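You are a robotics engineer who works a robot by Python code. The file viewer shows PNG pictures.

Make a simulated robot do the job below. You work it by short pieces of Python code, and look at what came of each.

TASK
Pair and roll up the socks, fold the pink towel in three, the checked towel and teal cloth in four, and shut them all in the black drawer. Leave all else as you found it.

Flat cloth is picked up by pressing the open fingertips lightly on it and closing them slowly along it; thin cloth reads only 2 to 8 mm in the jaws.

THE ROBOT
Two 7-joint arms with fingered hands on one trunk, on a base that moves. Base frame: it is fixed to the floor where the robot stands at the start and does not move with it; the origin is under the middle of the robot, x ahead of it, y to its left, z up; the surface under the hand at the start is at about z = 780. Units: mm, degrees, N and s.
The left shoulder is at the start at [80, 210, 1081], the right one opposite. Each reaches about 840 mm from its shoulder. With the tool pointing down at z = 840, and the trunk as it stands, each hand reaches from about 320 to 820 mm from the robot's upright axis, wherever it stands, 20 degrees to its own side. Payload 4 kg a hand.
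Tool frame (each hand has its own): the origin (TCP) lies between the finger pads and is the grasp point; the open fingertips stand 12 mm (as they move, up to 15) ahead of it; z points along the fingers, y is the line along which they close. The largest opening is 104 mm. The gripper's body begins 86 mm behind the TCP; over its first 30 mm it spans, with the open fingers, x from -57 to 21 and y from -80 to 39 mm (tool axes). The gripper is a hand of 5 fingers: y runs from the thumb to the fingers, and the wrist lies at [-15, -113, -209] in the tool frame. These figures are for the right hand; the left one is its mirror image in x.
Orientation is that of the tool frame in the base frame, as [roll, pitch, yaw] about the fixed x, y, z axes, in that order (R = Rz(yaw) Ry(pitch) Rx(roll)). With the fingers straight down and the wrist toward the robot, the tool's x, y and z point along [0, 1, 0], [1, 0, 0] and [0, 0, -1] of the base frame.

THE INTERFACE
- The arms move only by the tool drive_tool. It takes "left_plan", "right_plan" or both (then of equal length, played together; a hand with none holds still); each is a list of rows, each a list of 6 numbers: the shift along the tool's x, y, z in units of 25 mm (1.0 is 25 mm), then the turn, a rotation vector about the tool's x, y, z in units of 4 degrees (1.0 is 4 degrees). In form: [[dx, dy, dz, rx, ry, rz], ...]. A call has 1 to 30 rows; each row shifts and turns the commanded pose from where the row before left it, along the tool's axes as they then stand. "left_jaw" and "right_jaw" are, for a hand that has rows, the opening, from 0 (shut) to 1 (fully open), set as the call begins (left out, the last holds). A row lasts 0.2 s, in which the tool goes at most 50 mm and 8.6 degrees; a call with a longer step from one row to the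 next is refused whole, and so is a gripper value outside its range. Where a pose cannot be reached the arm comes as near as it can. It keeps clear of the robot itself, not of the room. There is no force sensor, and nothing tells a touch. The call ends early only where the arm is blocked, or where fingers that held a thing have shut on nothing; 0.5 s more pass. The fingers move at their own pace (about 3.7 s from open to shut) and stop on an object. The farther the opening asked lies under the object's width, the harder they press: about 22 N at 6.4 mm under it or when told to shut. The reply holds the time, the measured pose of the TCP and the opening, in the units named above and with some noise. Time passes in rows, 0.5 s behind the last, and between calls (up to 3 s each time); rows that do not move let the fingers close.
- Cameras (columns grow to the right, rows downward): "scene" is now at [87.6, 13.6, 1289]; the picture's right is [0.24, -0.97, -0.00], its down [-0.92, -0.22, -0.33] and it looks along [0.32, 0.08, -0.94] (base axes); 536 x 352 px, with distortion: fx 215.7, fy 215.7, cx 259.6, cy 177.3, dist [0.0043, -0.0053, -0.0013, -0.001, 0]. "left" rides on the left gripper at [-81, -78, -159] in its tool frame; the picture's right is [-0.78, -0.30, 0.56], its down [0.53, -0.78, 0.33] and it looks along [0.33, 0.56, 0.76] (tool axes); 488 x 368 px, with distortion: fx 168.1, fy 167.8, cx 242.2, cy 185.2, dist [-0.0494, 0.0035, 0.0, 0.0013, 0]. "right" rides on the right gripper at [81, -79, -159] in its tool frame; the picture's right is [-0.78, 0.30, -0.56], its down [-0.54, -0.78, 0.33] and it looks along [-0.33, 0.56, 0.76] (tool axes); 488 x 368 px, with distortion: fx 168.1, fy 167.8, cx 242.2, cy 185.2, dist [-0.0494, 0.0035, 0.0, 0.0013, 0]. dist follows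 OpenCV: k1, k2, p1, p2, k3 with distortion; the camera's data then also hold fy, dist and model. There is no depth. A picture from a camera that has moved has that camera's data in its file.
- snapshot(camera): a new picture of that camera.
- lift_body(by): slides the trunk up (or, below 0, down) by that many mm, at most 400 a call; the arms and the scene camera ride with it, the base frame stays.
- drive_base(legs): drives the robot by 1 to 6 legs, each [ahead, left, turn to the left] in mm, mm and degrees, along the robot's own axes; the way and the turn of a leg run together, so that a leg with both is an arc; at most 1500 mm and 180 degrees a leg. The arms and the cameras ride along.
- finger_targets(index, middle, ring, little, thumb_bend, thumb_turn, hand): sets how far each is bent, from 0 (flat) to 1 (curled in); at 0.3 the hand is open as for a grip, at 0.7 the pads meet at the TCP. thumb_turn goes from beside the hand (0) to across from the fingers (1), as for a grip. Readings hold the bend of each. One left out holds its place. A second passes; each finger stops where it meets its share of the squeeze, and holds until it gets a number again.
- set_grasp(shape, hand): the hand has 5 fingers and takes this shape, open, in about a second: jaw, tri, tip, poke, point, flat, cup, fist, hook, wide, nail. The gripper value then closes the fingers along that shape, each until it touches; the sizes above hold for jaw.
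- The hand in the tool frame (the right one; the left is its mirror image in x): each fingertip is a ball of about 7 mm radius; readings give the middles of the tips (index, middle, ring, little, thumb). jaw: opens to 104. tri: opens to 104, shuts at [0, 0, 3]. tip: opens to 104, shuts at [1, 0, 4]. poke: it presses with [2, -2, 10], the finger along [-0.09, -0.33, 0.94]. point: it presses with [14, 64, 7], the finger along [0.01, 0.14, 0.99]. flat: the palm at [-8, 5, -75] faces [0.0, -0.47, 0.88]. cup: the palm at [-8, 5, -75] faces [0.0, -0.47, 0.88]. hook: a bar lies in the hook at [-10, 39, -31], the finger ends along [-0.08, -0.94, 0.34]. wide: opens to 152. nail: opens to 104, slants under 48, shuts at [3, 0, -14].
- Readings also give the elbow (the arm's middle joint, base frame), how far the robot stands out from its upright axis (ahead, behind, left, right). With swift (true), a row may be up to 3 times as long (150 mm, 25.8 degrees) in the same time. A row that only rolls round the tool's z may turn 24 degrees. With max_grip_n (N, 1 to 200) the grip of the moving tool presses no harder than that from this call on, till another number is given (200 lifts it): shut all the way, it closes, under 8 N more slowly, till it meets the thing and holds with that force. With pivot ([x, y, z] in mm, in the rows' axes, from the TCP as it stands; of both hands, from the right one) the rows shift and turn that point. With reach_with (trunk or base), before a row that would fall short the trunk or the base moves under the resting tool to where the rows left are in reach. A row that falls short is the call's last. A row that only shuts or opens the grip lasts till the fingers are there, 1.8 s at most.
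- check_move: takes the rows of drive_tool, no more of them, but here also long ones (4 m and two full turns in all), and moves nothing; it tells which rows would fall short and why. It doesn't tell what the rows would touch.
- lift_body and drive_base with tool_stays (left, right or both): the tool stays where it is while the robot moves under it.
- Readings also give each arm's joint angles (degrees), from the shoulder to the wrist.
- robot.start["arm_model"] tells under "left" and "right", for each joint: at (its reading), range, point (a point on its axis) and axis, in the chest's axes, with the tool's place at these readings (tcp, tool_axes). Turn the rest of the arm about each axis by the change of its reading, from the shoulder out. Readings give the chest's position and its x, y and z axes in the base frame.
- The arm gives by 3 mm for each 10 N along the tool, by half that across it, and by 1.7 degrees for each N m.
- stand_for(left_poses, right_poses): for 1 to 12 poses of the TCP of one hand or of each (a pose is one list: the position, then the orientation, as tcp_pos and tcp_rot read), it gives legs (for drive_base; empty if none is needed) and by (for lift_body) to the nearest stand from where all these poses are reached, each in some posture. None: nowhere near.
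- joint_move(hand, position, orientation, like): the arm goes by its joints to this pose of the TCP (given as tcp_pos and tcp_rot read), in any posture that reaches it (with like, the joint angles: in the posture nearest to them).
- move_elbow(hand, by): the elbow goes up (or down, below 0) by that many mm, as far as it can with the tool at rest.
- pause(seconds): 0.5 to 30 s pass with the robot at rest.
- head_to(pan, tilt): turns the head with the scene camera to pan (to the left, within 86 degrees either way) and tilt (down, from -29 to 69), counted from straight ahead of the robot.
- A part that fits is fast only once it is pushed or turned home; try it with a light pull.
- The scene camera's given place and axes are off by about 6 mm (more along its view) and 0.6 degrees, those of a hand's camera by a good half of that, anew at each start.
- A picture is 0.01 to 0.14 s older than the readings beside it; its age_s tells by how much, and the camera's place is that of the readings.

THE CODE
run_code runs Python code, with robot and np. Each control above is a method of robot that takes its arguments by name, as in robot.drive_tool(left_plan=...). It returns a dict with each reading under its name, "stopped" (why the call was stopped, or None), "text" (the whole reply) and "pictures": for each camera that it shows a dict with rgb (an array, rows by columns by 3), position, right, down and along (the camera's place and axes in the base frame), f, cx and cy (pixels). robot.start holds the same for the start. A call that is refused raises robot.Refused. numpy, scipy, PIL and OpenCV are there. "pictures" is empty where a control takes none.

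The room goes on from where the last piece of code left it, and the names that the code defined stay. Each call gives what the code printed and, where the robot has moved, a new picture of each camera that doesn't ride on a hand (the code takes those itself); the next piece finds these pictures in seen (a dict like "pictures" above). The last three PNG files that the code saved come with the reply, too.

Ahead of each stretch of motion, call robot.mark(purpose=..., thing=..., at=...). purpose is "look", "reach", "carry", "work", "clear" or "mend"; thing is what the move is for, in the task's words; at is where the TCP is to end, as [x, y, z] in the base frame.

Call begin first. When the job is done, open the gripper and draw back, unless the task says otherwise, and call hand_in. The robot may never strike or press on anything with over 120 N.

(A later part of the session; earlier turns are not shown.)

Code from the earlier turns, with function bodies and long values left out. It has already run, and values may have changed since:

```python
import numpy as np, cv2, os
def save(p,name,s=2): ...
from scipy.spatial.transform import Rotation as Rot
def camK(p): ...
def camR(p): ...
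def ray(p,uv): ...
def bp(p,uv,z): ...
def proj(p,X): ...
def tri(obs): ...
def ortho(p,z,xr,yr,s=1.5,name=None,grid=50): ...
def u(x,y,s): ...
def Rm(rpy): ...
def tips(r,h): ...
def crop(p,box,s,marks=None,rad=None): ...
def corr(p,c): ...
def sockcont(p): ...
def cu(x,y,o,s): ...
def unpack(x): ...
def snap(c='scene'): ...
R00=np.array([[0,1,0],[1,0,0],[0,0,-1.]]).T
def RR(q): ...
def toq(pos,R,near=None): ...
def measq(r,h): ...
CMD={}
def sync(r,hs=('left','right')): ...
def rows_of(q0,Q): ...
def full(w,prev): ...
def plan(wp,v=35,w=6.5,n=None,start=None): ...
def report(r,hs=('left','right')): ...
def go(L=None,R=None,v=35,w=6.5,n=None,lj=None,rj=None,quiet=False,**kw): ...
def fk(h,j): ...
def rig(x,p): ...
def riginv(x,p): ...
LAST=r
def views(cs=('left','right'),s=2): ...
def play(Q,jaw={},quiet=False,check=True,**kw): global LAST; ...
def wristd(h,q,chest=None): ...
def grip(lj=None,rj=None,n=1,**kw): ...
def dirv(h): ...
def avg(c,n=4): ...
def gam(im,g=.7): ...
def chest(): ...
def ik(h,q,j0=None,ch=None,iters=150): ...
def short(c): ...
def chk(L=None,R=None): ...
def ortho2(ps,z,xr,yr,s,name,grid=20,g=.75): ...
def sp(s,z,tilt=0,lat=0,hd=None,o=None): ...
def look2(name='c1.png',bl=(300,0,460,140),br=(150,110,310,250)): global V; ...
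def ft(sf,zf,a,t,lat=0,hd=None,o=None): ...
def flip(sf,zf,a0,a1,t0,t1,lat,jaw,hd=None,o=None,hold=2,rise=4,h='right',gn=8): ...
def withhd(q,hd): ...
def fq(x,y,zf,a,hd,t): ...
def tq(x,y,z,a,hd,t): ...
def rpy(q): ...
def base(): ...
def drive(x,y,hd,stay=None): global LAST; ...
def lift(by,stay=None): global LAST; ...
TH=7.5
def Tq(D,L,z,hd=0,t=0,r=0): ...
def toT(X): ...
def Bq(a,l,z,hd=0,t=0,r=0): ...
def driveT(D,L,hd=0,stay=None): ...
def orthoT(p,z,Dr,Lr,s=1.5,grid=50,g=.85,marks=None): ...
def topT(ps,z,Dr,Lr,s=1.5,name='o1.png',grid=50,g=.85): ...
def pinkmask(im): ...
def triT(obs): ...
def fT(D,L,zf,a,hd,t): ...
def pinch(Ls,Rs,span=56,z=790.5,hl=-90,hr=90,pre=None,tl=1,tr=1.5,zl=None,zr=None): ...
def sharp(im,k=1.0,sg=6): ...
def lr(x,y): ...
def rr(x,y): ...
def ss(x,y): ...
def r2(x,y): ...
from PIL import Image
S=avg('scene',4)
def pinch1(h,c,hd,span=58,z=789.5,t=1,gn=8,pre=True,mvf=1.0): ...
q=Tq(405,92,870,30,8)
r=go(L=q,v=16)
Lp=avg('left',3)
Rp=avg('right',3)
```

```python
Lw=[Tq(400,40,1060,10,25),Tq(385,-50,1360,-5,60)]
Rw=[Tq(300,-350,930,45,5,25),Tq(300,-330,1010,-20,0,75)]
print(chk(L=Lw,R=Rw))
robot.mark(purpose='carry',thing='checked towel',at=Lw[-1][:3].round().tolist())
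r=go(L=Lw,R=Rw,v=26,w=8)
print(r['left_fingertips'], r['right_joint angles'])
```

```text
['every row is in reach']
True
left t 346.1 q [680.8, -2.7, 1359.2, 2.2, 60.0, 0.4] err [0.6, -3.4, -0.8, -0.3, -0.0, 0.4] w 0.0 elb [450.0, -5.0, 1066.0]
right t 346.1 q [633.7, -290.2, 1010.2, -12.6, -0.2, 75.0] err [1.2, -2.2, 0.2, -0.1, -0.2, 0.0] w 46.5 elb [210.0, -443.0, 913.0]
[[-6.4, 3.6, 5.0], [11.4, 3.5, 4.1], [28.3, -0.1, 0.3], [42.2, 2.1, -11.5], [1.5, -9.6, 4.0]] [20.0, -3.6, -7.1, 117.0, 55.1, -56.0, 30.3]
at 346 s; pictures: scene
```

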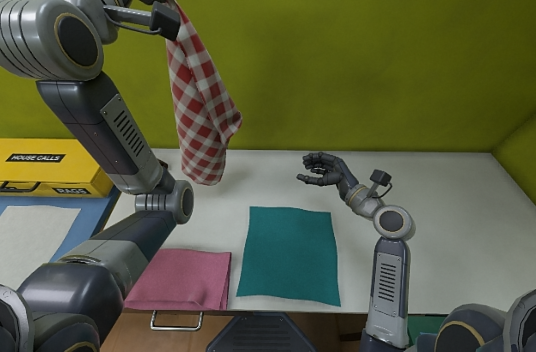

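```python
S=avg('scene',4); Rp=avg('right',4); Lp=avg('left',4)
save(Rp,'r.png'); save(Lp,'l.png')
Image.fromarray(gam(crop(S,(130,0,290,220),6),.8)).save('s.png')
```

```text
at 351 s; pictures: r.png, l.png, s.png
```

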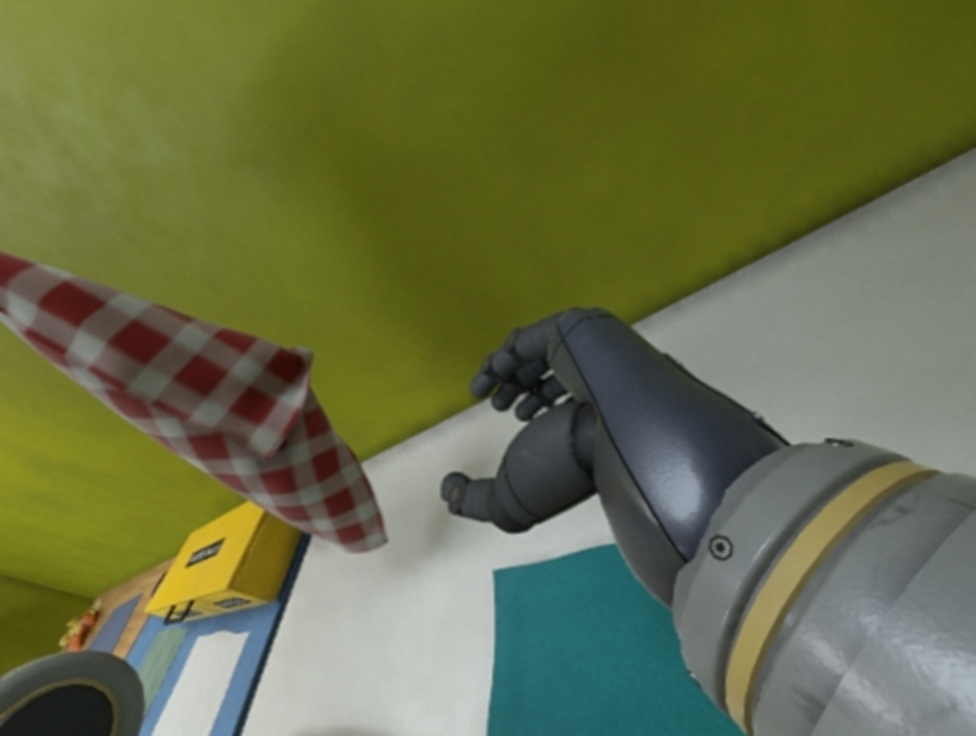

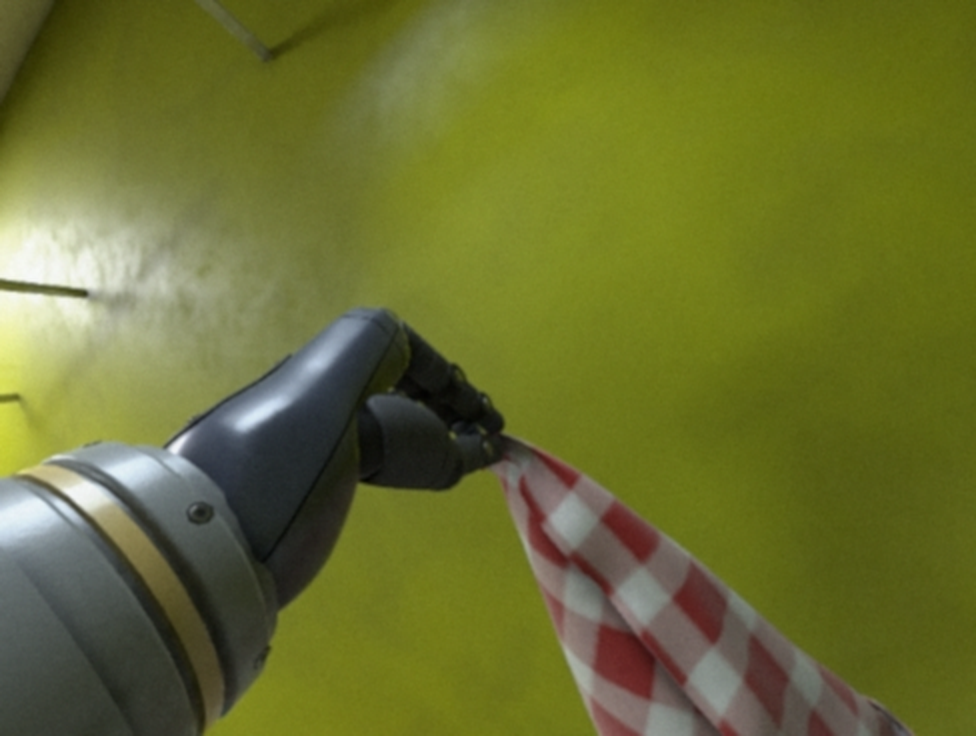

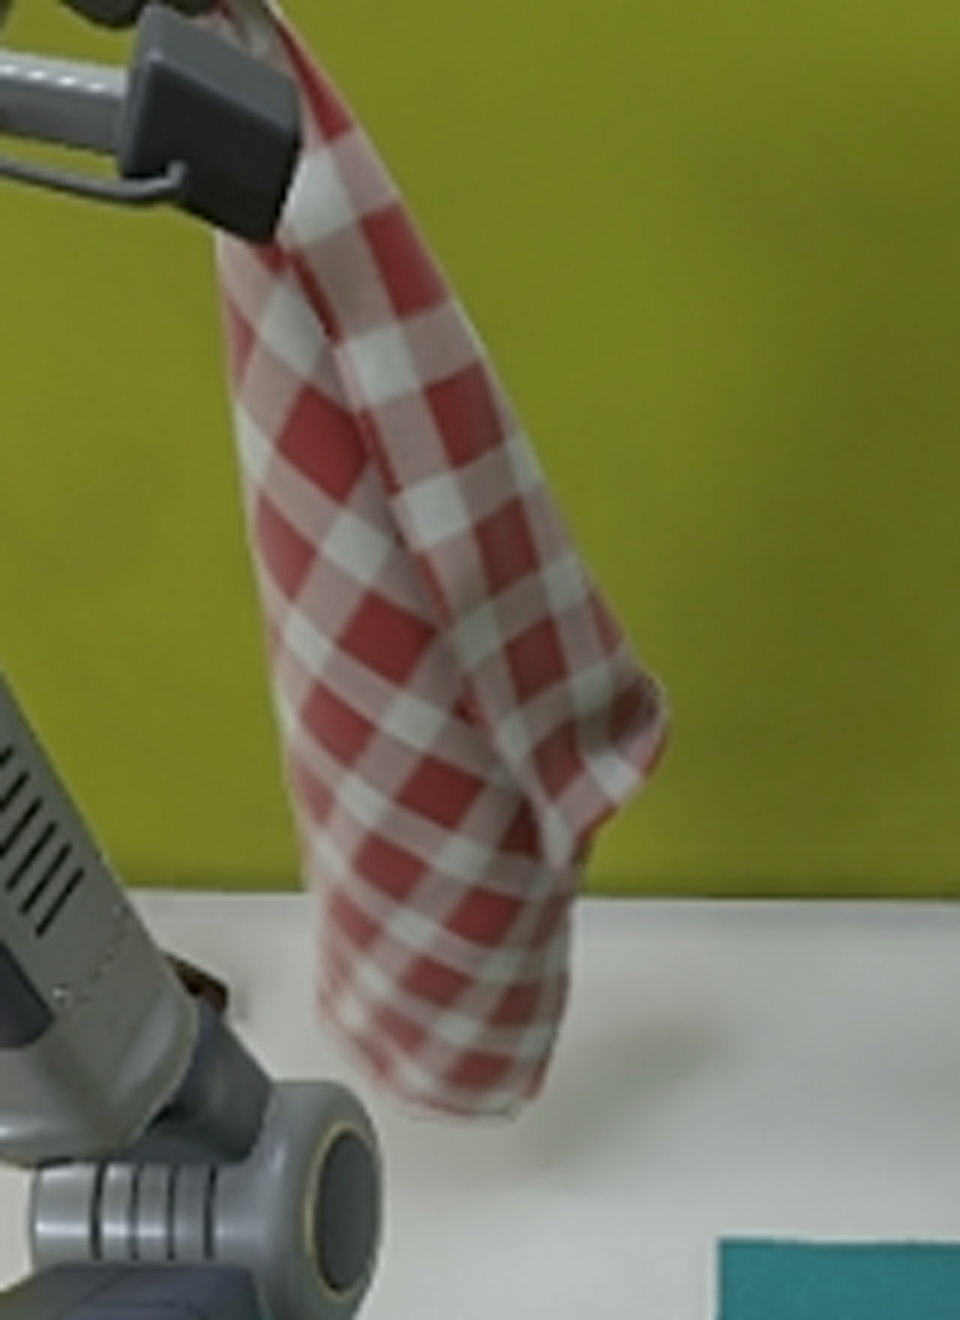

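```python
S=avg('scene',10); Rp=avg('right',10)
oS=(195,80); oR=(70,140)
Image.fromarray(gam(crop(S,(195,80,255,160),14),.8)).save('s.png')
Image.fromarray(gam(crop(Rp,(70,140,200,285),8),.65)).save('r.png')
```

```text
at 351 s; pictures: s.png, r.png
```

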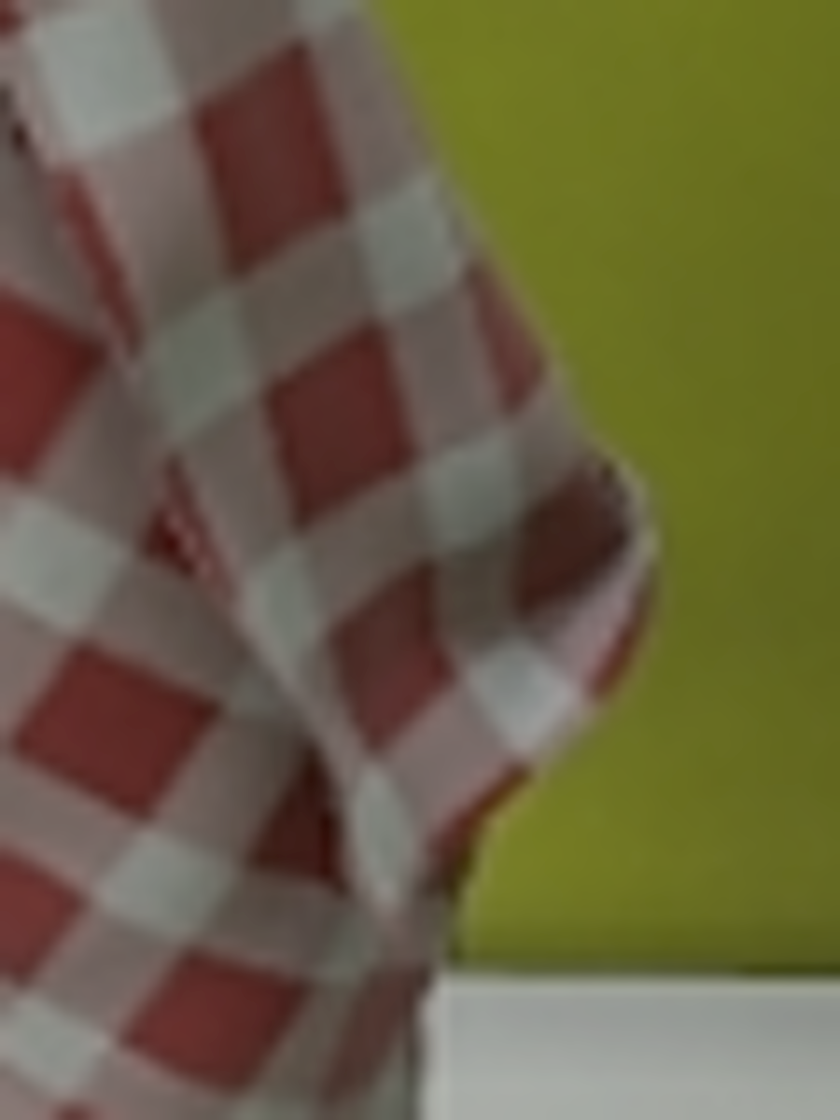

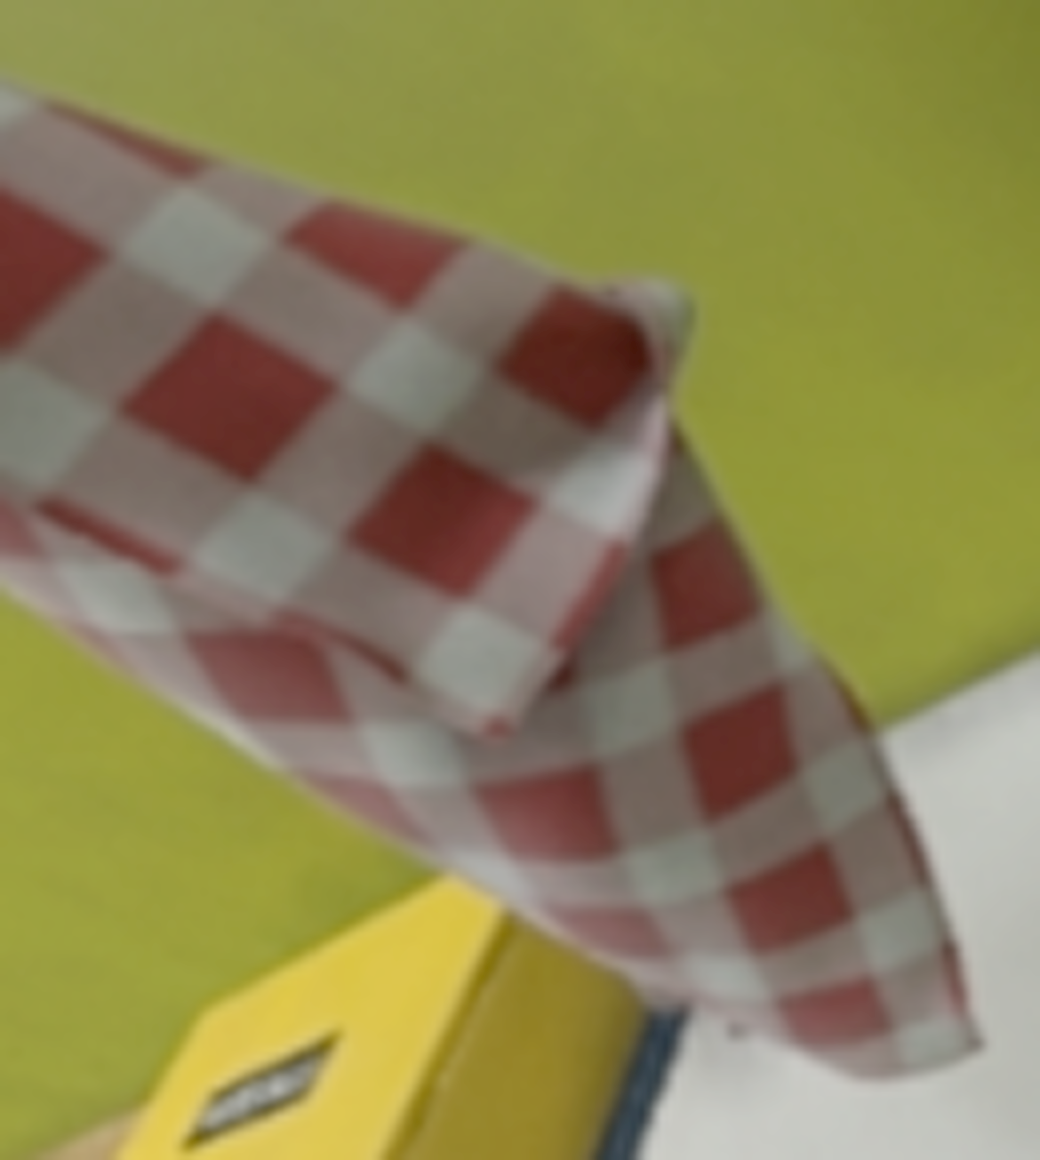

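```python
pts={'tip':((395,925),(497,732)),'W00':((380,835),(480,668)),'W10':((285,595),(262,553)),'W20':((195,360),(35,420)),
'W01':((525,700),(597,492)),'W11':((470,487),(415,375)),'W21':((410,245),(197,240)),'R00':((385,665),(445,518)),'R10':((340,420),(230,395))}
PP={}
for k,(a,b) in pts.items():
    X,e=triT([(S,cu(*a,oS,14)),(Rp,cu(*b,oR,8))]); PP[k]=X; print(k,X,e)
print('hold',toT(CMD['left'][:3]),CMD['left'][2])
```

```text
tip [ 343.5 -116.5 1046.5] [0. 0.]
W00 [ 357.  -113.2 1056.2] [0.2 0.3]
W10 [ 363.4 -102.3 1105.7] [0.6 0.8]
W20 [ 367.3  -95.3 1152.7] [0.2 0.3]
W01 [ 394.9 -137.6 1058.9] [0.2 0.3]
W11 [ 399.8 -131.8 1104.7] [0.2 0.3]
W21 [ 401.6 -127.3 1153.4] [0.5 0.6]
R00 [ 382.3 -114.9 1078.9] [0.7 1. ]
R10 [ 383.8 -113.5 1129.6] [0.1 0.1]
hold [385. -50.] 1360.0
at 351 s; pictures: none, as the robot has not moved
```

```python
print([ (j['range']) for j in robot.start['arm_model']['right']['joints']] if 'joints' in robot.start['arm_model']['right'] else robot.start['arm_model']['right'])
for phi in (-10,0,10,20,30):
    g=Tq(365,-114,1068,phi-90,0,85); p=g.copy(); p[:3]-=RR(g)[:,2]*70
    print(phi); chk(R=[p,g])
```

```text
{'at': [-8.41, 22.3, -8.97, 107.87, -7.21, -94.37, 14.91], 'range': [[-107.0, 107.0], [-66.0, 124.0], [-147.0, 147.0], [2.0, 147.0], [-164.0, 164.0], [-115.0, 115.0], [-172.0, 172.0]], 'point': [[76.9, -210.3, 70.2], [77.1, -210.3, 0.2], [111.1, -205.3, -82.9], [172.9, -199.3, -284.6], [229.6, -177.5, -207.6], [376.8, -125.1, -76.5], [419.1, -125.1, -132.3]], 'axis': [[0.0027, 0.0003, -1.0], [0.1462, -0.9892, 0.0001], [0.3779, 0.0557, -0.9242], [0.287, -0.9561, 0.0597], [0.7218, 0.2568, 0.6427], [0.2057, -0.9662, 0.1551], [0.6039, 0.0006, -0.797]], 'slides': [False, False, False, False, False, False, False], 'tcp': [490.8, -110.0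, -285.4], 'tool_axes': [[-0.0007, 1.0, 0.0003], [1.0, 0.0007, 0.0027], [0.0027, 0.0003, -1.0]]}
-10
['right hand would fall short: row 1, 2 (row 1: the arm would meet the other arm; short by 64.0 mm and 22.0 degrees; no clear posture reaches the last p']
0
['right hand would fall short: row 1, 2 (row 1: the arm would meet the other arm; short by 44.0 mm and 14.0 degrees; the last pose is in reach with the ']
10
['right hand would fall short: row 1, 2 (row 1: the arm would meet the other arm; short by 22.0 mm and 6.0 degrees; the last pose is in reach with the t']
20
['right hand would fall short: row 2 (row 2: the arm would meet the other arm; short by 58.0 mm and 0.0 degrees; the last pose is in reach with the trun']
30
['every row is in reach']
at 351 s; pictures: scene
```

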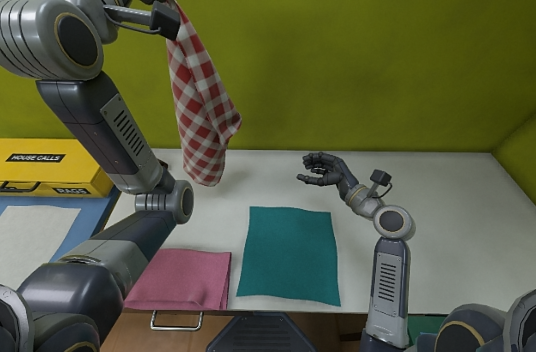

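```python
c,Rc=chest()
for dz in (0,80):
  ch=(c+np.r_[225*dirv(TH+90),dz],Rc)
  jl,e,pl=ik('left',CMD['left'],ch=ch); print('L',jl.round(),round(e,1),[np.r_[toT(p),p[2]].round().tolist() for p in pl[[3,5]]])
  for phi in (-10,0,15,30):
    g=Tq(365,-114,1068,phi-90,0,85)
    j,e,p=ik('right',g,ch=ch); print(phi,j.round(),round(e,1),[np.r_[toT(x),x[2]].round().tolist() for x in p[[3,5]]])
```

```text
L [-26.  69. -18.  96. -29. -77.  23.] 0.0 [[141.0, 93.0, 1086.0], [149.0, -14.0, 1366.0]]
-10 [ -15.   29.  -35.   89.  -73. -102.  155.] 0.0 [[25.0, -189.0, 940.0], [178.0, 34.0, 1071.0]]
0 [-12.  21. -34.  98. -72. -89. 152.] 0.0 [[-10.0, -205.0, 925.0], [155.0, -1.0, 1071.0]]
15 [ -6.  10. -30. 109. -66. -67. 144.] 0.1 [[-65.0, -220.0, 913.0], [133.0, -59.0, 1071.0]]
30 [  1.   3. -24. 116. -46. -44. 127.] 0.1 [[-106.0, -222.0, 911.0], [127.0, -121.0, 1071.0]]
L [-27.  53. -18. 102. -36. -69.  27.] 0.0 [[102.0, 111.0, 1097.0], [149.0, -14.0, 1366.0]]
-10 [ 94. -65. -72.  80.   9.  47.  22.] 0.1 [[-105.0, 61.0, 1170.0], [178.0, 34.0, 1071.0]]
0 [ 88. -59. -72.  89.  13.  33.  21.] 0.1 [[-133.0, 46.0, 1144.0], [155.0, -1.0, 1071.0]]
15 [ 81. -48. -71.  99.  32.  13.  11.] 0.1 [[-160.0, 5.0, 1094.0], [133.0, -59.0, 1071.0]]
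30 [  5.  -5. -25. 106. -64. -31. 147.] 0.1 [[-147.0, -219.0, 994.0], [127.0, -121.0, 1071.0]]
at 351 s; pictures: none, as the robot has not moved
```

```python
robot.mark(purpose='reach',thing='checked towel',at=Tq(365,-114,1068)[:3].round().tolist())
r=driveT(-185,-10,0,stay='both')
print(toT(r['robot x, y, heading'][:2]), r['left_fingertips'][4], r['left_joint angles'], r['right_joint angles'])
for phi in (0,10,15,20,30):
    g=Tq(365,-114,1068,phi-90,0,85); p=g.copy(); p[:3]-=RR(g)[:,2]*70
    print(phi); chk(R=[p,g])
```

```text
base [108.6, -27.8, 6.8] chest z 1211.3
left t 356.6 q [682.5, -6.7, 1359.1, 1.6, 59.9, 0.6] err [0.0, 0.0, 0.0, 0.0, 0.0, 0.0] w 0.0 elb [418.0, 101.0, 1084.0]
right t 356.6 q [633.2, -293.3, 1009.6, -13.1, -0.3, 75.0] err [0.0, 0.0, 0.0, 0.0, 0.0, 0.0] w 46.5 elb [283.0, -273.0, 923.0]
[-185.45961572   -3.62366349] [1.5, -9.6, 4.0] [-26.9, 68.6, -16.9, 96.0, -29.9, -76.3, 21.5] [40.6, 20.0, 11.0, 91.9, 72.7, -89.2, 13.1]
0
['right hand would fall short: row 2 (row 2: the arm would meet the other arm; short by 42.0 mm and 0.0 degrees; the last pose is in reach with the trun']
10
['every row is in reach']
15
['every row is in reach']
20
['every row is in reach']
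30
['every row is in reach']
at 357 s; pictures: scene
```

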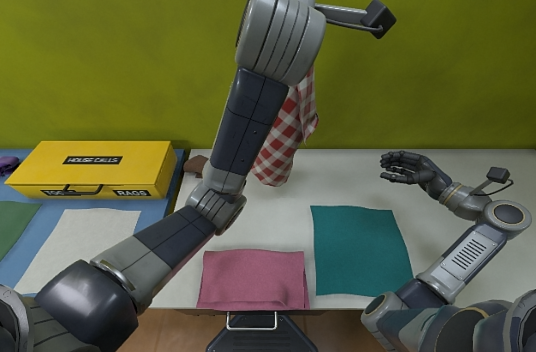

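```python
g=Tq(366,-118,1068,14-90,0,85); p=g.copy(); p[:3]-=RR(g)[:,2]*72
r=go(R=[Tq(280,-230,1050,-48,0,81),p],v=32,w=7,rj=.36)
print(r['right_joint angles'])
S=avg('scene',5); Rp=avg('right',6)
save(Rp,'r.png')
Image.fromarray(gam(crop(S,(270,70,350,170),11),.8)).save('s.png')
```

```text
right t 360.0 q [603.1, -95.2, 1074.4, -68.5, -0.0, 84.9] err [-0.4, 0.3, 0.1, -0.0, -0.0, -0.1] w 38.6 elb [115.0, -156.0, 936.0]
[53.8, -22.7, -80.3, 121.0, -81.7, -46.3, 136.6]
at 360 s; pictures: scene, r.png, s.png
```

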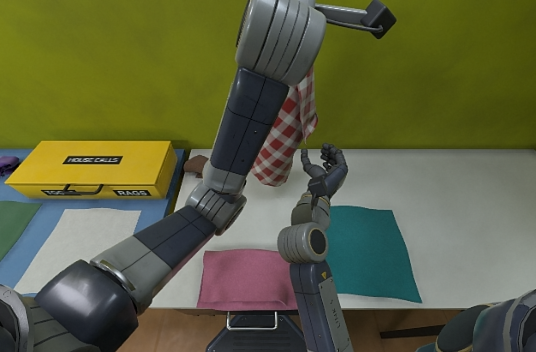

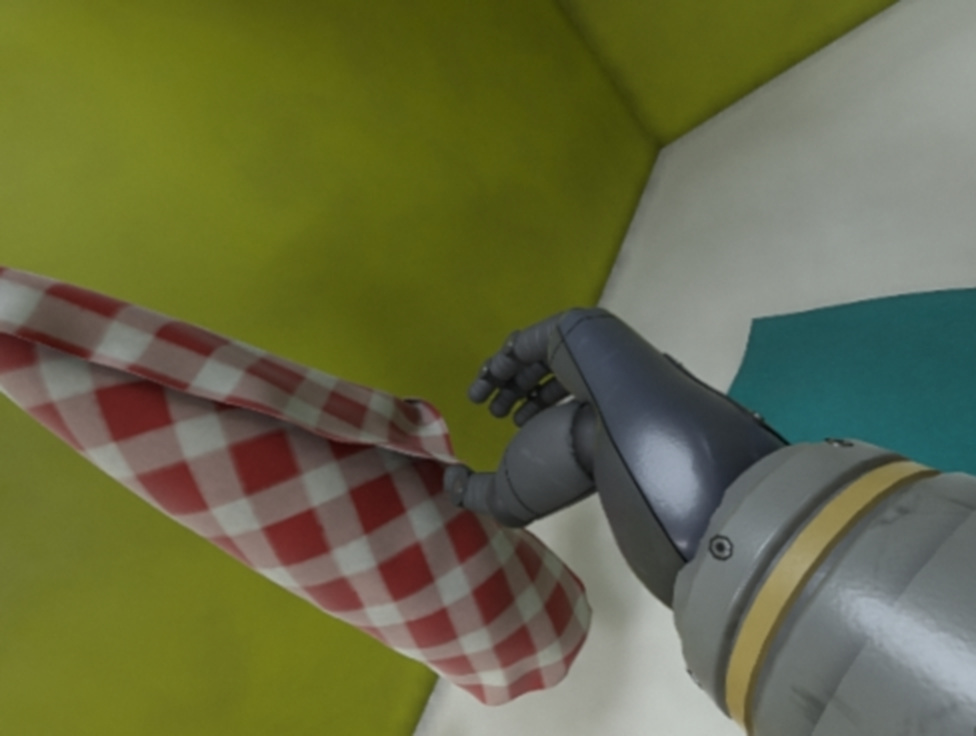

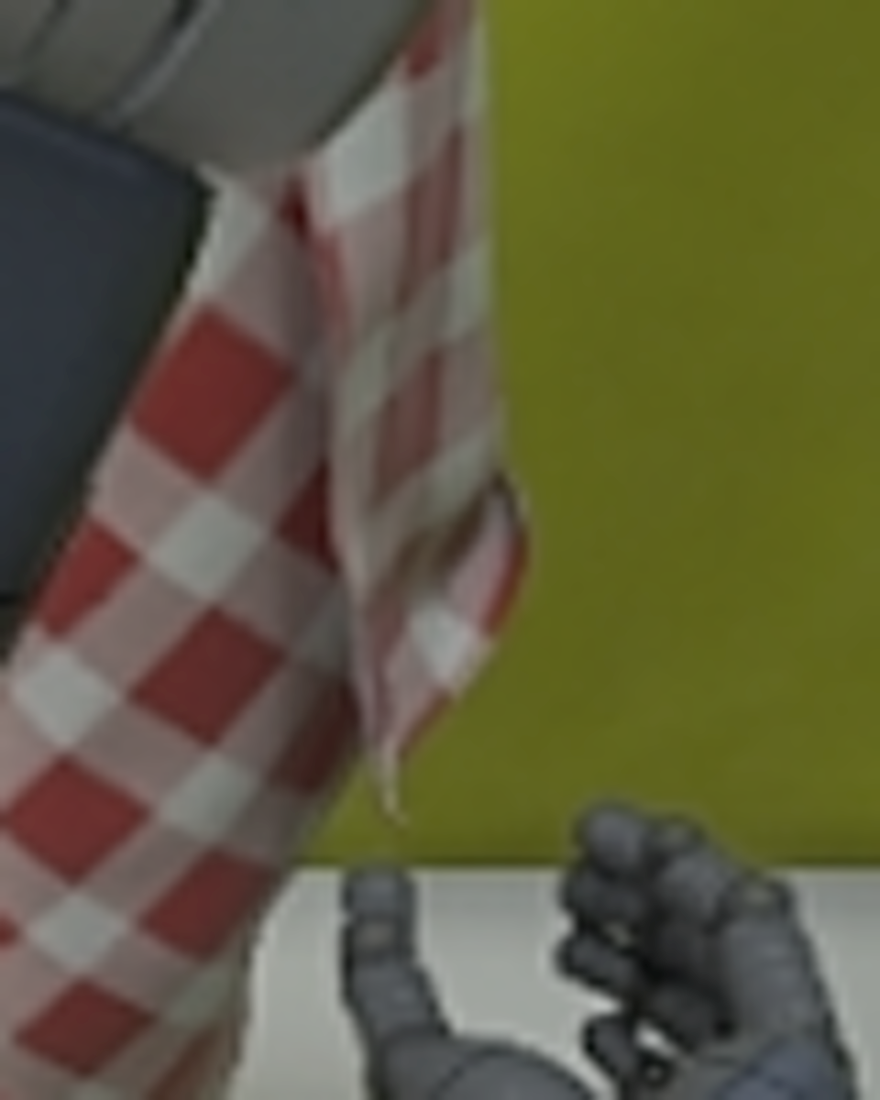

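```python
def XT(v): return Tq(v[0],v[1],v[2])[:3]
mk=[XT(PP[k]+np.array([1,-4,0])) for k in ('tip','W00','W10','W01','R00')]+[g[:3]]
Image.fromarray(gam(crop(Rp,(160,170,280,260),10,marks=mk),.7)).save('r.png')
Image.fromarray(gam(crop(S,(290,100,340,160),16,marks=mk),.8)).save('s.png')
print(triT([(S,cu(403,823,(270,70),11)),(Rp,u(463,463,2))]))
```

```text
(array([ 345. , -124.1, 1047. ]), array([0.1, 0.1]))
at 360 s; pictures: r.png, s.png
```

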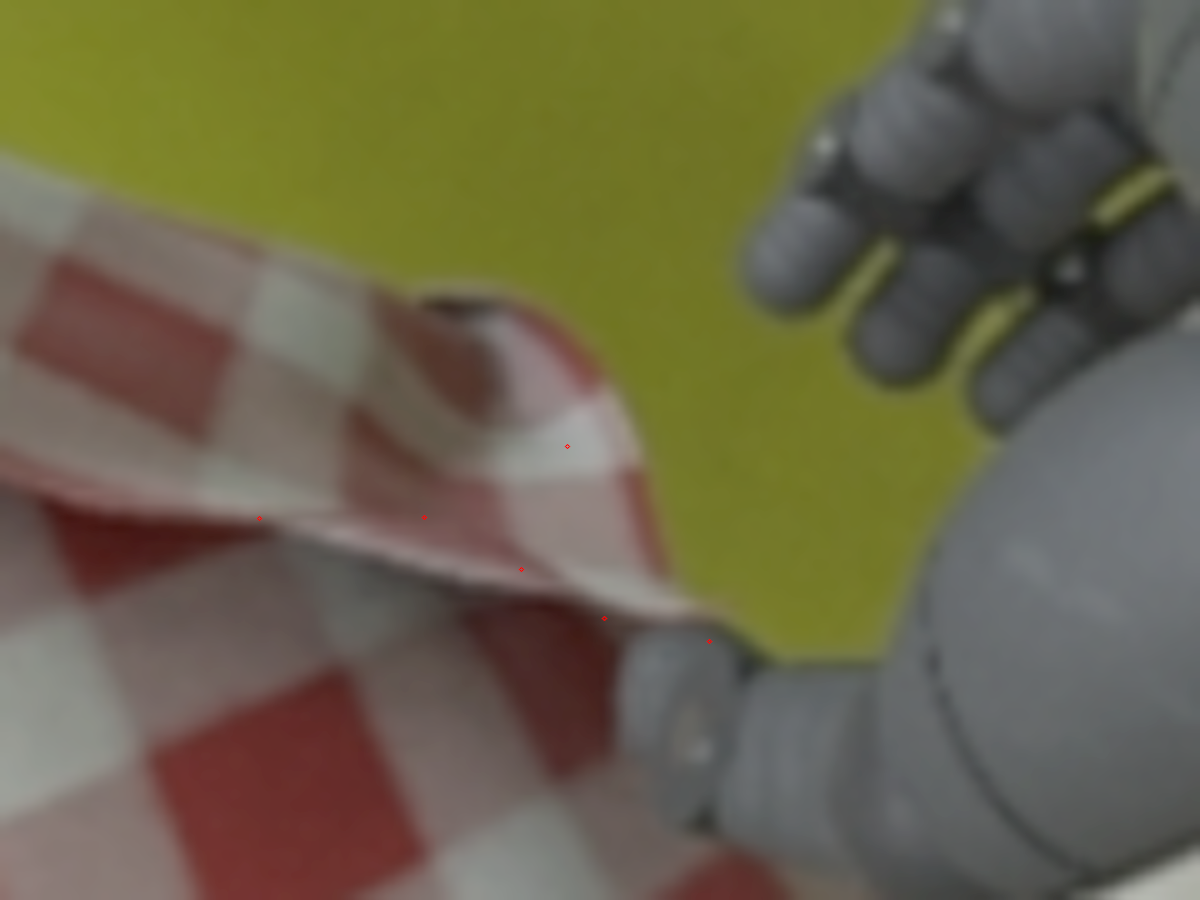

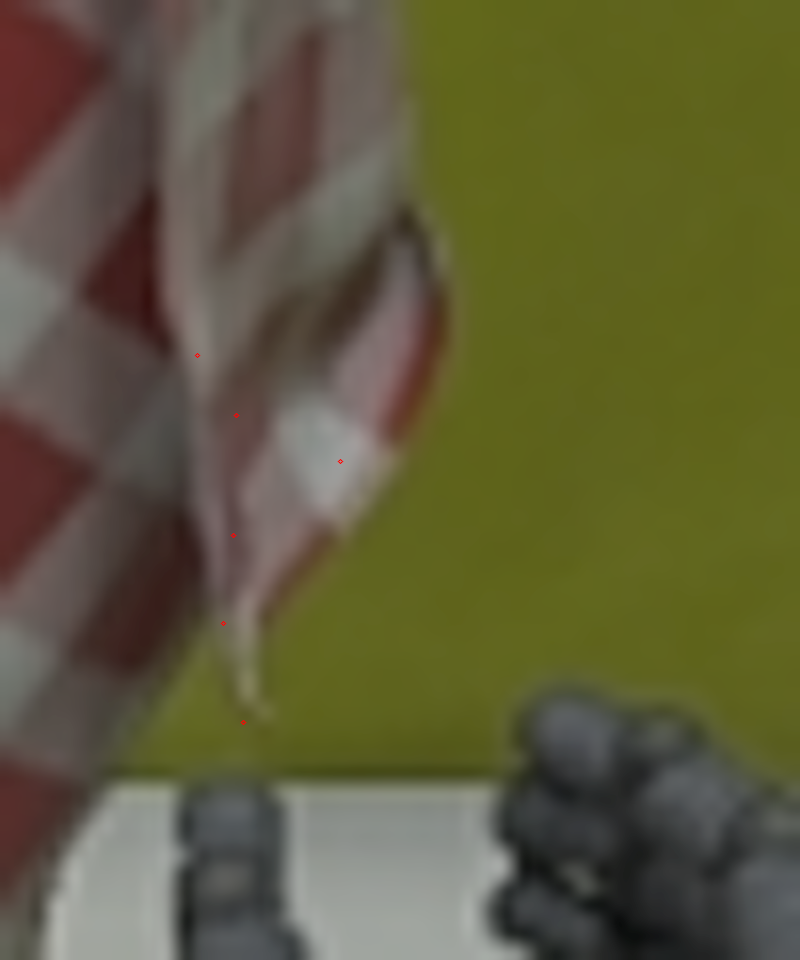

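```python
g=Tq(365,-119,1069,14-90,0,85)
r=go(R=g,v=18)
Rp0=snap('right')
r=grip(rj=0,n=1,max_grip_n=8); 
r=grip(rj=0,n=1)
print(r['right_fingertips'])
S=avg('scene',4); Rp=avg('right',4)
Image.fromarray(gam(np.hstack([crop(p,(185,160,295,270),7) for p in (Rp0,Rp)]),.7)).save('r.png')
Image.fromarray(gam(crop(S,(280,90,350,170),12),.8)).save('s.png')
```

```text
right t 362.1 q [669.3, -69.6, 1068.9, -68.4, 0.1, 84.9] err [-0.1, 0.7, -0.1, 0.1, 0.1, -0.1] w 38.6 elb [163.0, -96.0, 946.0]
right t 365.1 q [668.7, -70.8, 1069.2, -68.4, 0.1, 84.9] err [-0.7, -0.5, 0.2, 0.1, 0.1, -0.1] w 0.0 elb [163.0, -97.0, 946.0]
right t 365.6 q [668.7, -70.8, 1069.2, -68.4, 0.1, 84.9] err [-0.7, -0.5, 0.2, 0.1, 0.1, -0.1] w 0.0 elb [163.0, -97.0, 946.0]
[[7.5, 4.2, 4.7], [-10.8, 1.4, 6.0], [-28.2, -0.7, 1.2], [-42.8, 2.4, -12.6], [0.3, -9.1, 4.7]]
at 366 s; pictures: scene, r.png, s.png
```

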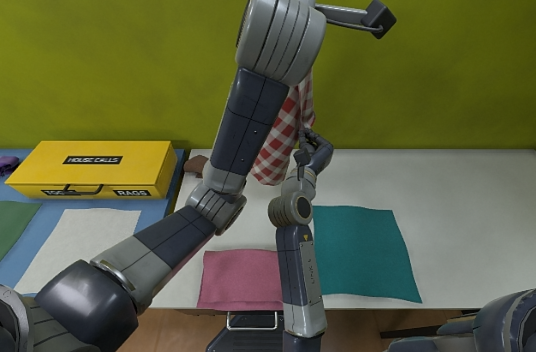

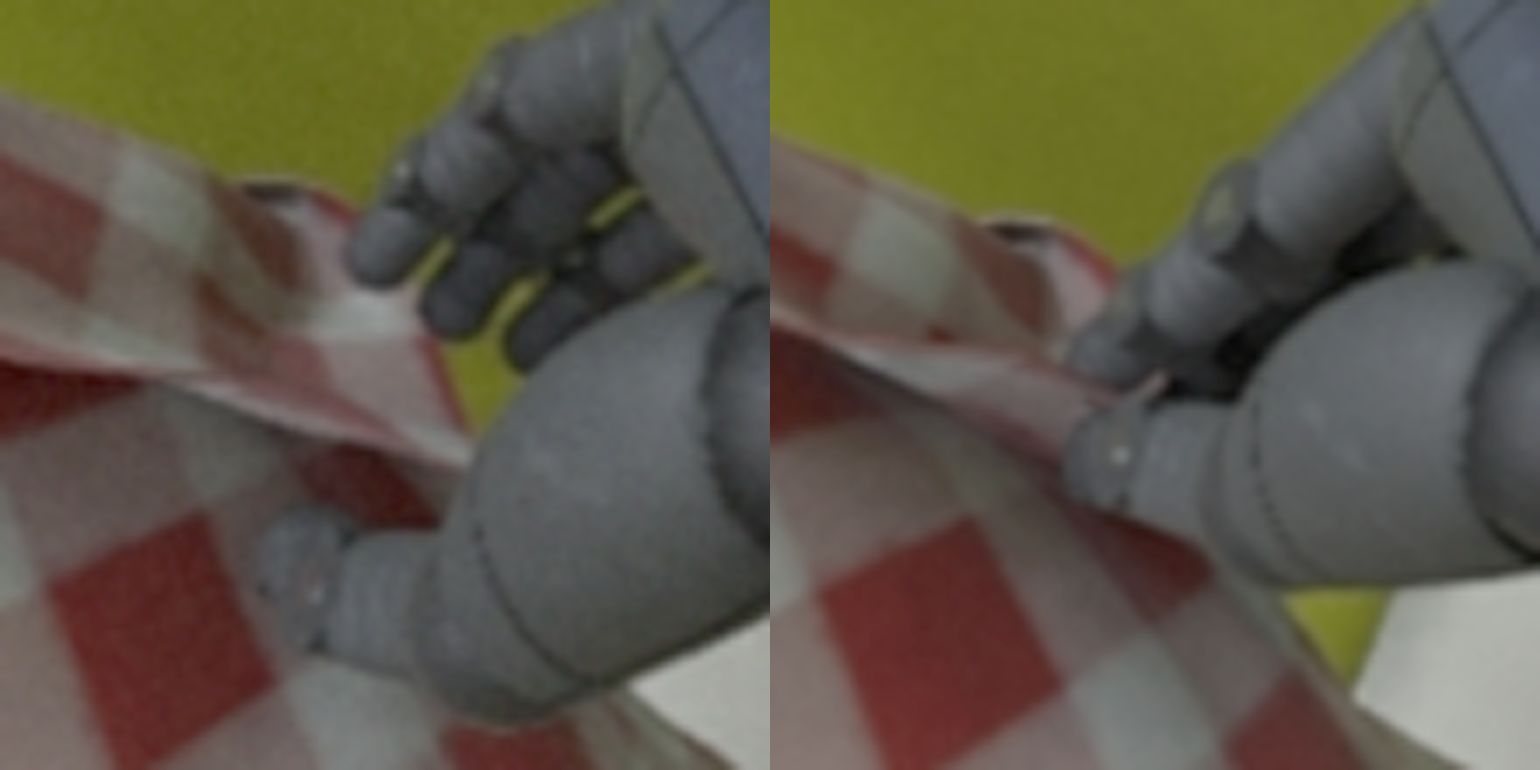

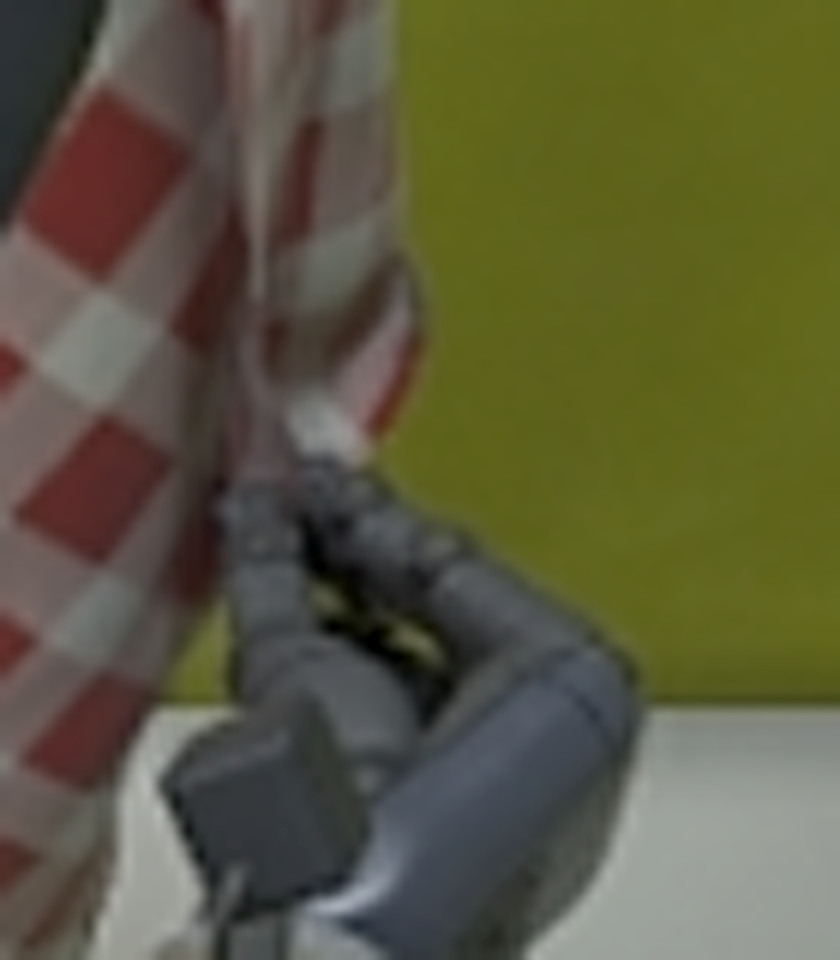

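```python
from scipy.spatial.transform import Slerp
def qof(p,R):
    e=Rot.from_matrix(R@R00.T).as_euler('ZYX',degrees=True); return np.r_[p,e[0],-e[1],e[2]]
assert np.allclose(RR(qof(CMD['right'][:3],RR(CMD['right']))),RR(CMD['right']),atol=1e-6)
def slq(a,b,s): return Slerp([0,1],Rot.from_matrix([RR(a),RR(b)]))(s).as_matrix()
L0,R0=CMD['left'].copy(),CMD['right'].copy()
L1=Tq(310,143,1265,-8,52); R1=Tq(310,-143,1265,8,52)
print(np.linalg.norm(L0[:3]-R0[:3]))
Lw=[];Rw=[]
d0=R0[:3]-L0[:3]; d1=R1[:3]-L1[:3]
for s,ln in ((.15,282),(.35,275),(.55,275),(.78,278),(1,286)):
    m=(1-s)*(L0[:3]+R0[:3])/2+s*(L1[:3]+R1[:3])/2
    d=(1-s)*d0+s*d1; d=d/np.linalg.norm(d)*ln
    Lw.append(qof(m-d/2,slq(L0,L1,s))); Rw.append(qof(m+d/2,slq(R0,R1,s)))
print(np.round(Rw)); print(np.round(Lw))
if chk(L=Lw,R=Rw):
    robot.mark(purpose='work',thing='checked towel',at=R1[:3].round().tolist())
    r=go(L=Lw,R=Rw,v=20,w=6)
    print(r['left_fingertips'][4],r['right_fingertips'][4],r['right_joint angles'],r['left_joint angles'])
```

```text
297.2867175706592
[[ 662.  -78. 1090.  -64.   12.   80.]
 [ 652.  -93. 1122.  -55.   28.   71.]
 [ 643. -107. 1163.  -41.   41.   57.]
 [ 631. -110. 1218.  -16.   51.   31.]
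 [ 618. -101. 1265.   16.   52.   -0.]]
[[ 6.670e+02  2.500e+01  1.353e+03  1.000e+00  5.900e+01  1.000e+00]
 [ 6.460e+02  7.100e+01  1.342e+03  1.000e+00  5.700e+01  0.000e+00]
 [ 6.250e+02  1.170e+02  1.321e+03  0.000e+00  5.600e+01  0.000e+00]
 [ 6.010e+02  1.560e+02  1.290e+03 -0.000e+00  5.400e+01  0.000e+00]
 [ 5.810e+02  1.820e+02  1.265e+03 -0.000e+00  5.200e+01 -0.000e+00]]
['right hand would fall short: row 4, 5 (row 4: joint 1, 2 at its end (1 is at the shoulder); short by 6.0 mm and 2.0 degrees; another posture of the ar']
at 366 s; pictures: scene
```

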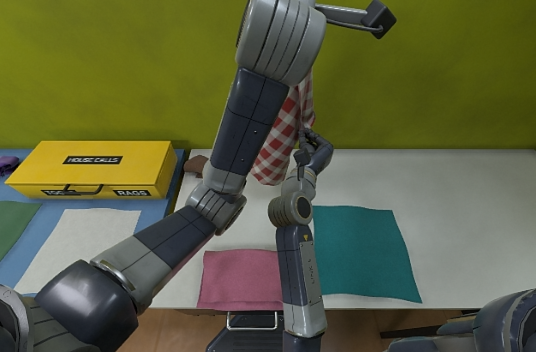

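```python
print(LAST['right_joint angles'])
def spread(L1,R1,lead=0):
    Lw=[];Rw=[]
    d0=R0[:3]-L0[:3]; d1=R1[:3]-L1[:3]
    for s,ln in ((.15,282),(.35,275),(.55,275),(.78,278),(1,286)):
        m=(1-s)*(L0[:3]+R0[:3])/2+s*(L1[:3]+R1[:3])/2
        d=(1-s)*d0+s*d1; d=d/np.linalg.norm(d)*ln
        Lw.append(qof(m-d/2,slq(L0,L1,s))); Rw.append(qof(m+d/2,slq(R0,R1,s**(1-lead))))
    return Lw,Rw
for D,t,hd,Lc in ((380,52,8,0),(380,70,15,-30),(340,70,25,-30),(400,60,25,-20),(330,40,20,-20)):
    Lw,Rw=spread(Tq(D,143+Lc,1265,-hd,t),Tq(D,-143+Lc,1265,hd,t))
    Q=plan({'left':Lw,'right':Rw},20,6)
    c=robot.check_move(**{h+'_plan':rows_of(CMD[h],Q[h]) for h in Q}); print(D,t,hd,Lc,len(Q['left']),c['text'][:330])
```

```text
[85.0, -28.5, -102.2, 108.4, -81.7, -38.4, 133.6]
380 52 8 0 16 right hand would fall short: row 11, 12, 13, 14, 15, 16 (row 11: joint 1, 2 at its end (1 is at the shoulder); short by 15.0 mm and 6.0 degrees; another posture of the arm reaches the last pose; with reach_with the robot looks for a place from which the rows are in reach)
left fingertips at the last pose, as now bent (base frame
380 70 15 -30 16 right hand would fall short: row 10, 11, 12, 13, 14, 15, 16 (row 10: joint 1 at its end (1 is at the shoulder); short by 6.0 mm and 2.0 degrees; another posture of the arm reaches the last pose; with reach_with the robot looks for a place from which the rows are in reach)
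left fingertips at the last pose, as now bent (base frame
340 70 25 -30 16 right hand would fall short: row 10, 11, 12, 13, 14, 15, 16 (row 10: joint 1 at its end (1 is at the shoulder); short by 6.0 mm and 2.0 degrees; another posture of the arm reaches the last pose; with reach_with the robot looks for a place from which the rows are in reach)
left fingertips at the last pose, as now bent (base frame
400 60 25 -20 17 right hand would fall short: row 9, 10, 11, 12, 13, 14, 15, 16, 17 (row 9: joint 1 at its end (1 is at the shoulder); short by 11.0 mm and 5.0 degrees; another posture of the arm reaches the last pose; with reach_with the robot looks for a place from which the rows are in reach)
left fingertips at the last pose, as now bent (bas
330 40 20 -20 17 right hand would fall short: row 9, 10, 11, 12, 13, 14, 15, 16, 17 (row 9: joint 1 at its end (1 is at the shoulder); short by 10.0 mm and 4.0 degrees; another posture of the arm reaches the last pose; with reach_with the robot looks for a place from which the rows are in reach)
left fingertips at the last pose, as now bent (bas
at 366 s; pictures: scene
```

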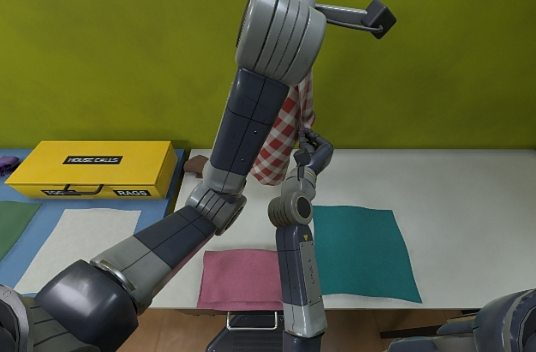

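```python
def spread2(L1,R1,Rv):
    # right hand waypoints given; left kept within reach of the held edge
    Lw=[];Rw=[]; n=len(Rv)+1
    d0=L0[:3]-R0[:3]; d1=L1[:3]-R1[:3]
    for (q,s) in Rv+[(R1,1)]:
        d=(1-s)*d0+s*d1; d=d/np.linalg.norm(d)*(286 if s==1 else 275)
        Lw.append(qof(q[:3]+d,slq(L0,L1,s))); Rw.append(q)
    return Lw,Rw
L1=Tq(310,143,1265,-8,52); R1=Tq(310,-143,1265,8,52)
cands={}
for i,(a,b) in enumerate((((300,-170,1080,-62,5,78),(275,-190,1150,-35,30,50)),((290,-200,1080,-55,5,75),(270,-210,1150,-25,30,40)),((290,-160,1075,-50,10,65),(280,-170,1150,-15,30,30)),((270,-230,1070,-48,0,78),(270,-230,1150,-20,25,40)))):
    Lw,Rw=spread2(L1,R1,[(Tq(*a),.2),(Tq(*b),.55)])
    Q=plan({'left':Lw,'right':Rw},22,6.5); cands[i]=Q
    dist=np.linalg.norm(Q['left'][:,:3]-Q['right'][:,:3],axis=1)
    c=robot.check_move(**{h+'_plan':rows_of(CMD[h],Q[h]) for h in Q}); print(i,len(Q['left']),dist.min().round(),dist.max().round(),c['text'][:250])
```

```text
0 17 267.0 291.0 every row is in reach
left fingertips at the last pose, as now bent (base frame): [[587.0, 177.0, 1265.0], [586.0, 194.0, 1264.0], [580.0, 211.0, 1264.0], [573.0, 226.0, 1274.0], [578.0, 185.0, 1255.0]]
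right fingertips at the last pose, as now bent 
1 19 265.0 292.0 every row is in reach
left fingertips at the last pose, as now bent (base frame): [[587.0, 177.0, 1265.0], [586.0, 194.0, 1264.0], [580.0, 211.0, 1264.0], [573.0, 226.0, 1274.0], [578.0, 185.0, 1255.0]]
right fingertips at the last pose, as now bent 
2 18 268.0 292.0 every row is in reach
left fingertips at the last pose, as now bent (base frame): [[587.0, 177.0, 1265.0], [586.0, 194.0, 1264.0], [580.0, 211.0, 1264.0], [573.0, 226.0, 1274.0], [578.0, 185.0, 1255.0]]
right fingertips at the last pose, as now bent 
3 22 265.0 291.0 every row is in reach
left fingertips at the last pose, as now bent (base frame): [[587.0, 177.0, 1265.0], [587.0, 194.0, 1264.0], [580.0, 211.0, 1264.0], [573.0, 226.0, 1274.0], [578.0, 185.0, 1255.0]]
right fingertips at the last pose, as now bent
at 366 s; pictures: scene
```

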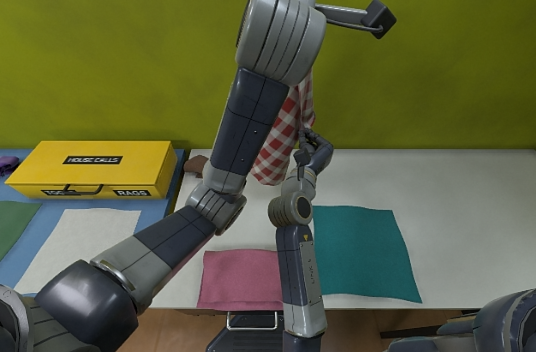

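```python
robot.mark(purpose='work',thing='checked towel',at=R1[:3].round().tolist())
r=play(cands[2])
print(r['left_fingertips'][4],r['right_fingertips'][4],r['right_joint angles'],r['left_joint angles'])
```

```text
left t 369.8 q [580.6, 183.9, 1265.1, -0.6, 52.1, -0.2] err [-0.1, 1.7, 0.1, -0.1, 0.1, -0.2] w 0.0 elb [380.0, 180.0, 1007.0]
right t 369.8 q [617.8, -100.7, 1264.7, 15.5, 52.1, -0.2] err [-0.2, 0.6, -0.3, 0.0, 0.1, -0.2] w 0.0 elb [439.0, -383.0, 1090.0]
[1.5, -9.6, 4.0] [-1.0, -9.2, 3.4] [38.1, 68.9, -45.8, 131.5, 19.7, -85.3, 43.1] [-8.6, 51.1, 5.7, 132.3, 2.7, -94.1, -4.2]
at 370 s; pictures: scene
```

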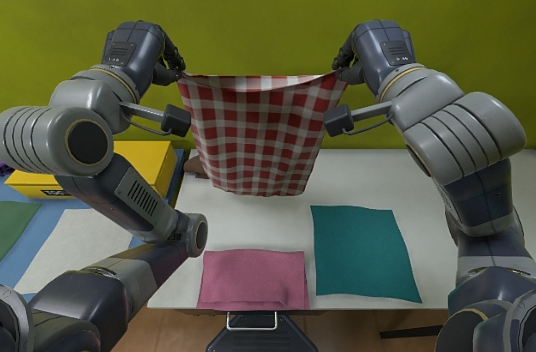

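```python
for i in range(12): S=snap('scene')
S=avg('scene',3); Rp=avg('right',3); Lp=avg('left',3)
Image.fromarray(gam(np.hstack([cv2.resize(p['rgb'],None,fx=2,fy=2,interpolation=cv2.INTER_CUBIC) for p in (Lp,Rp)]),.75)).save('r.png')
Image.fromarray(gam(crop(S,(130,0,400,260),4),.8)).save('s.png')
```

```text
at 373 s; pictures: r.png, s.png
```

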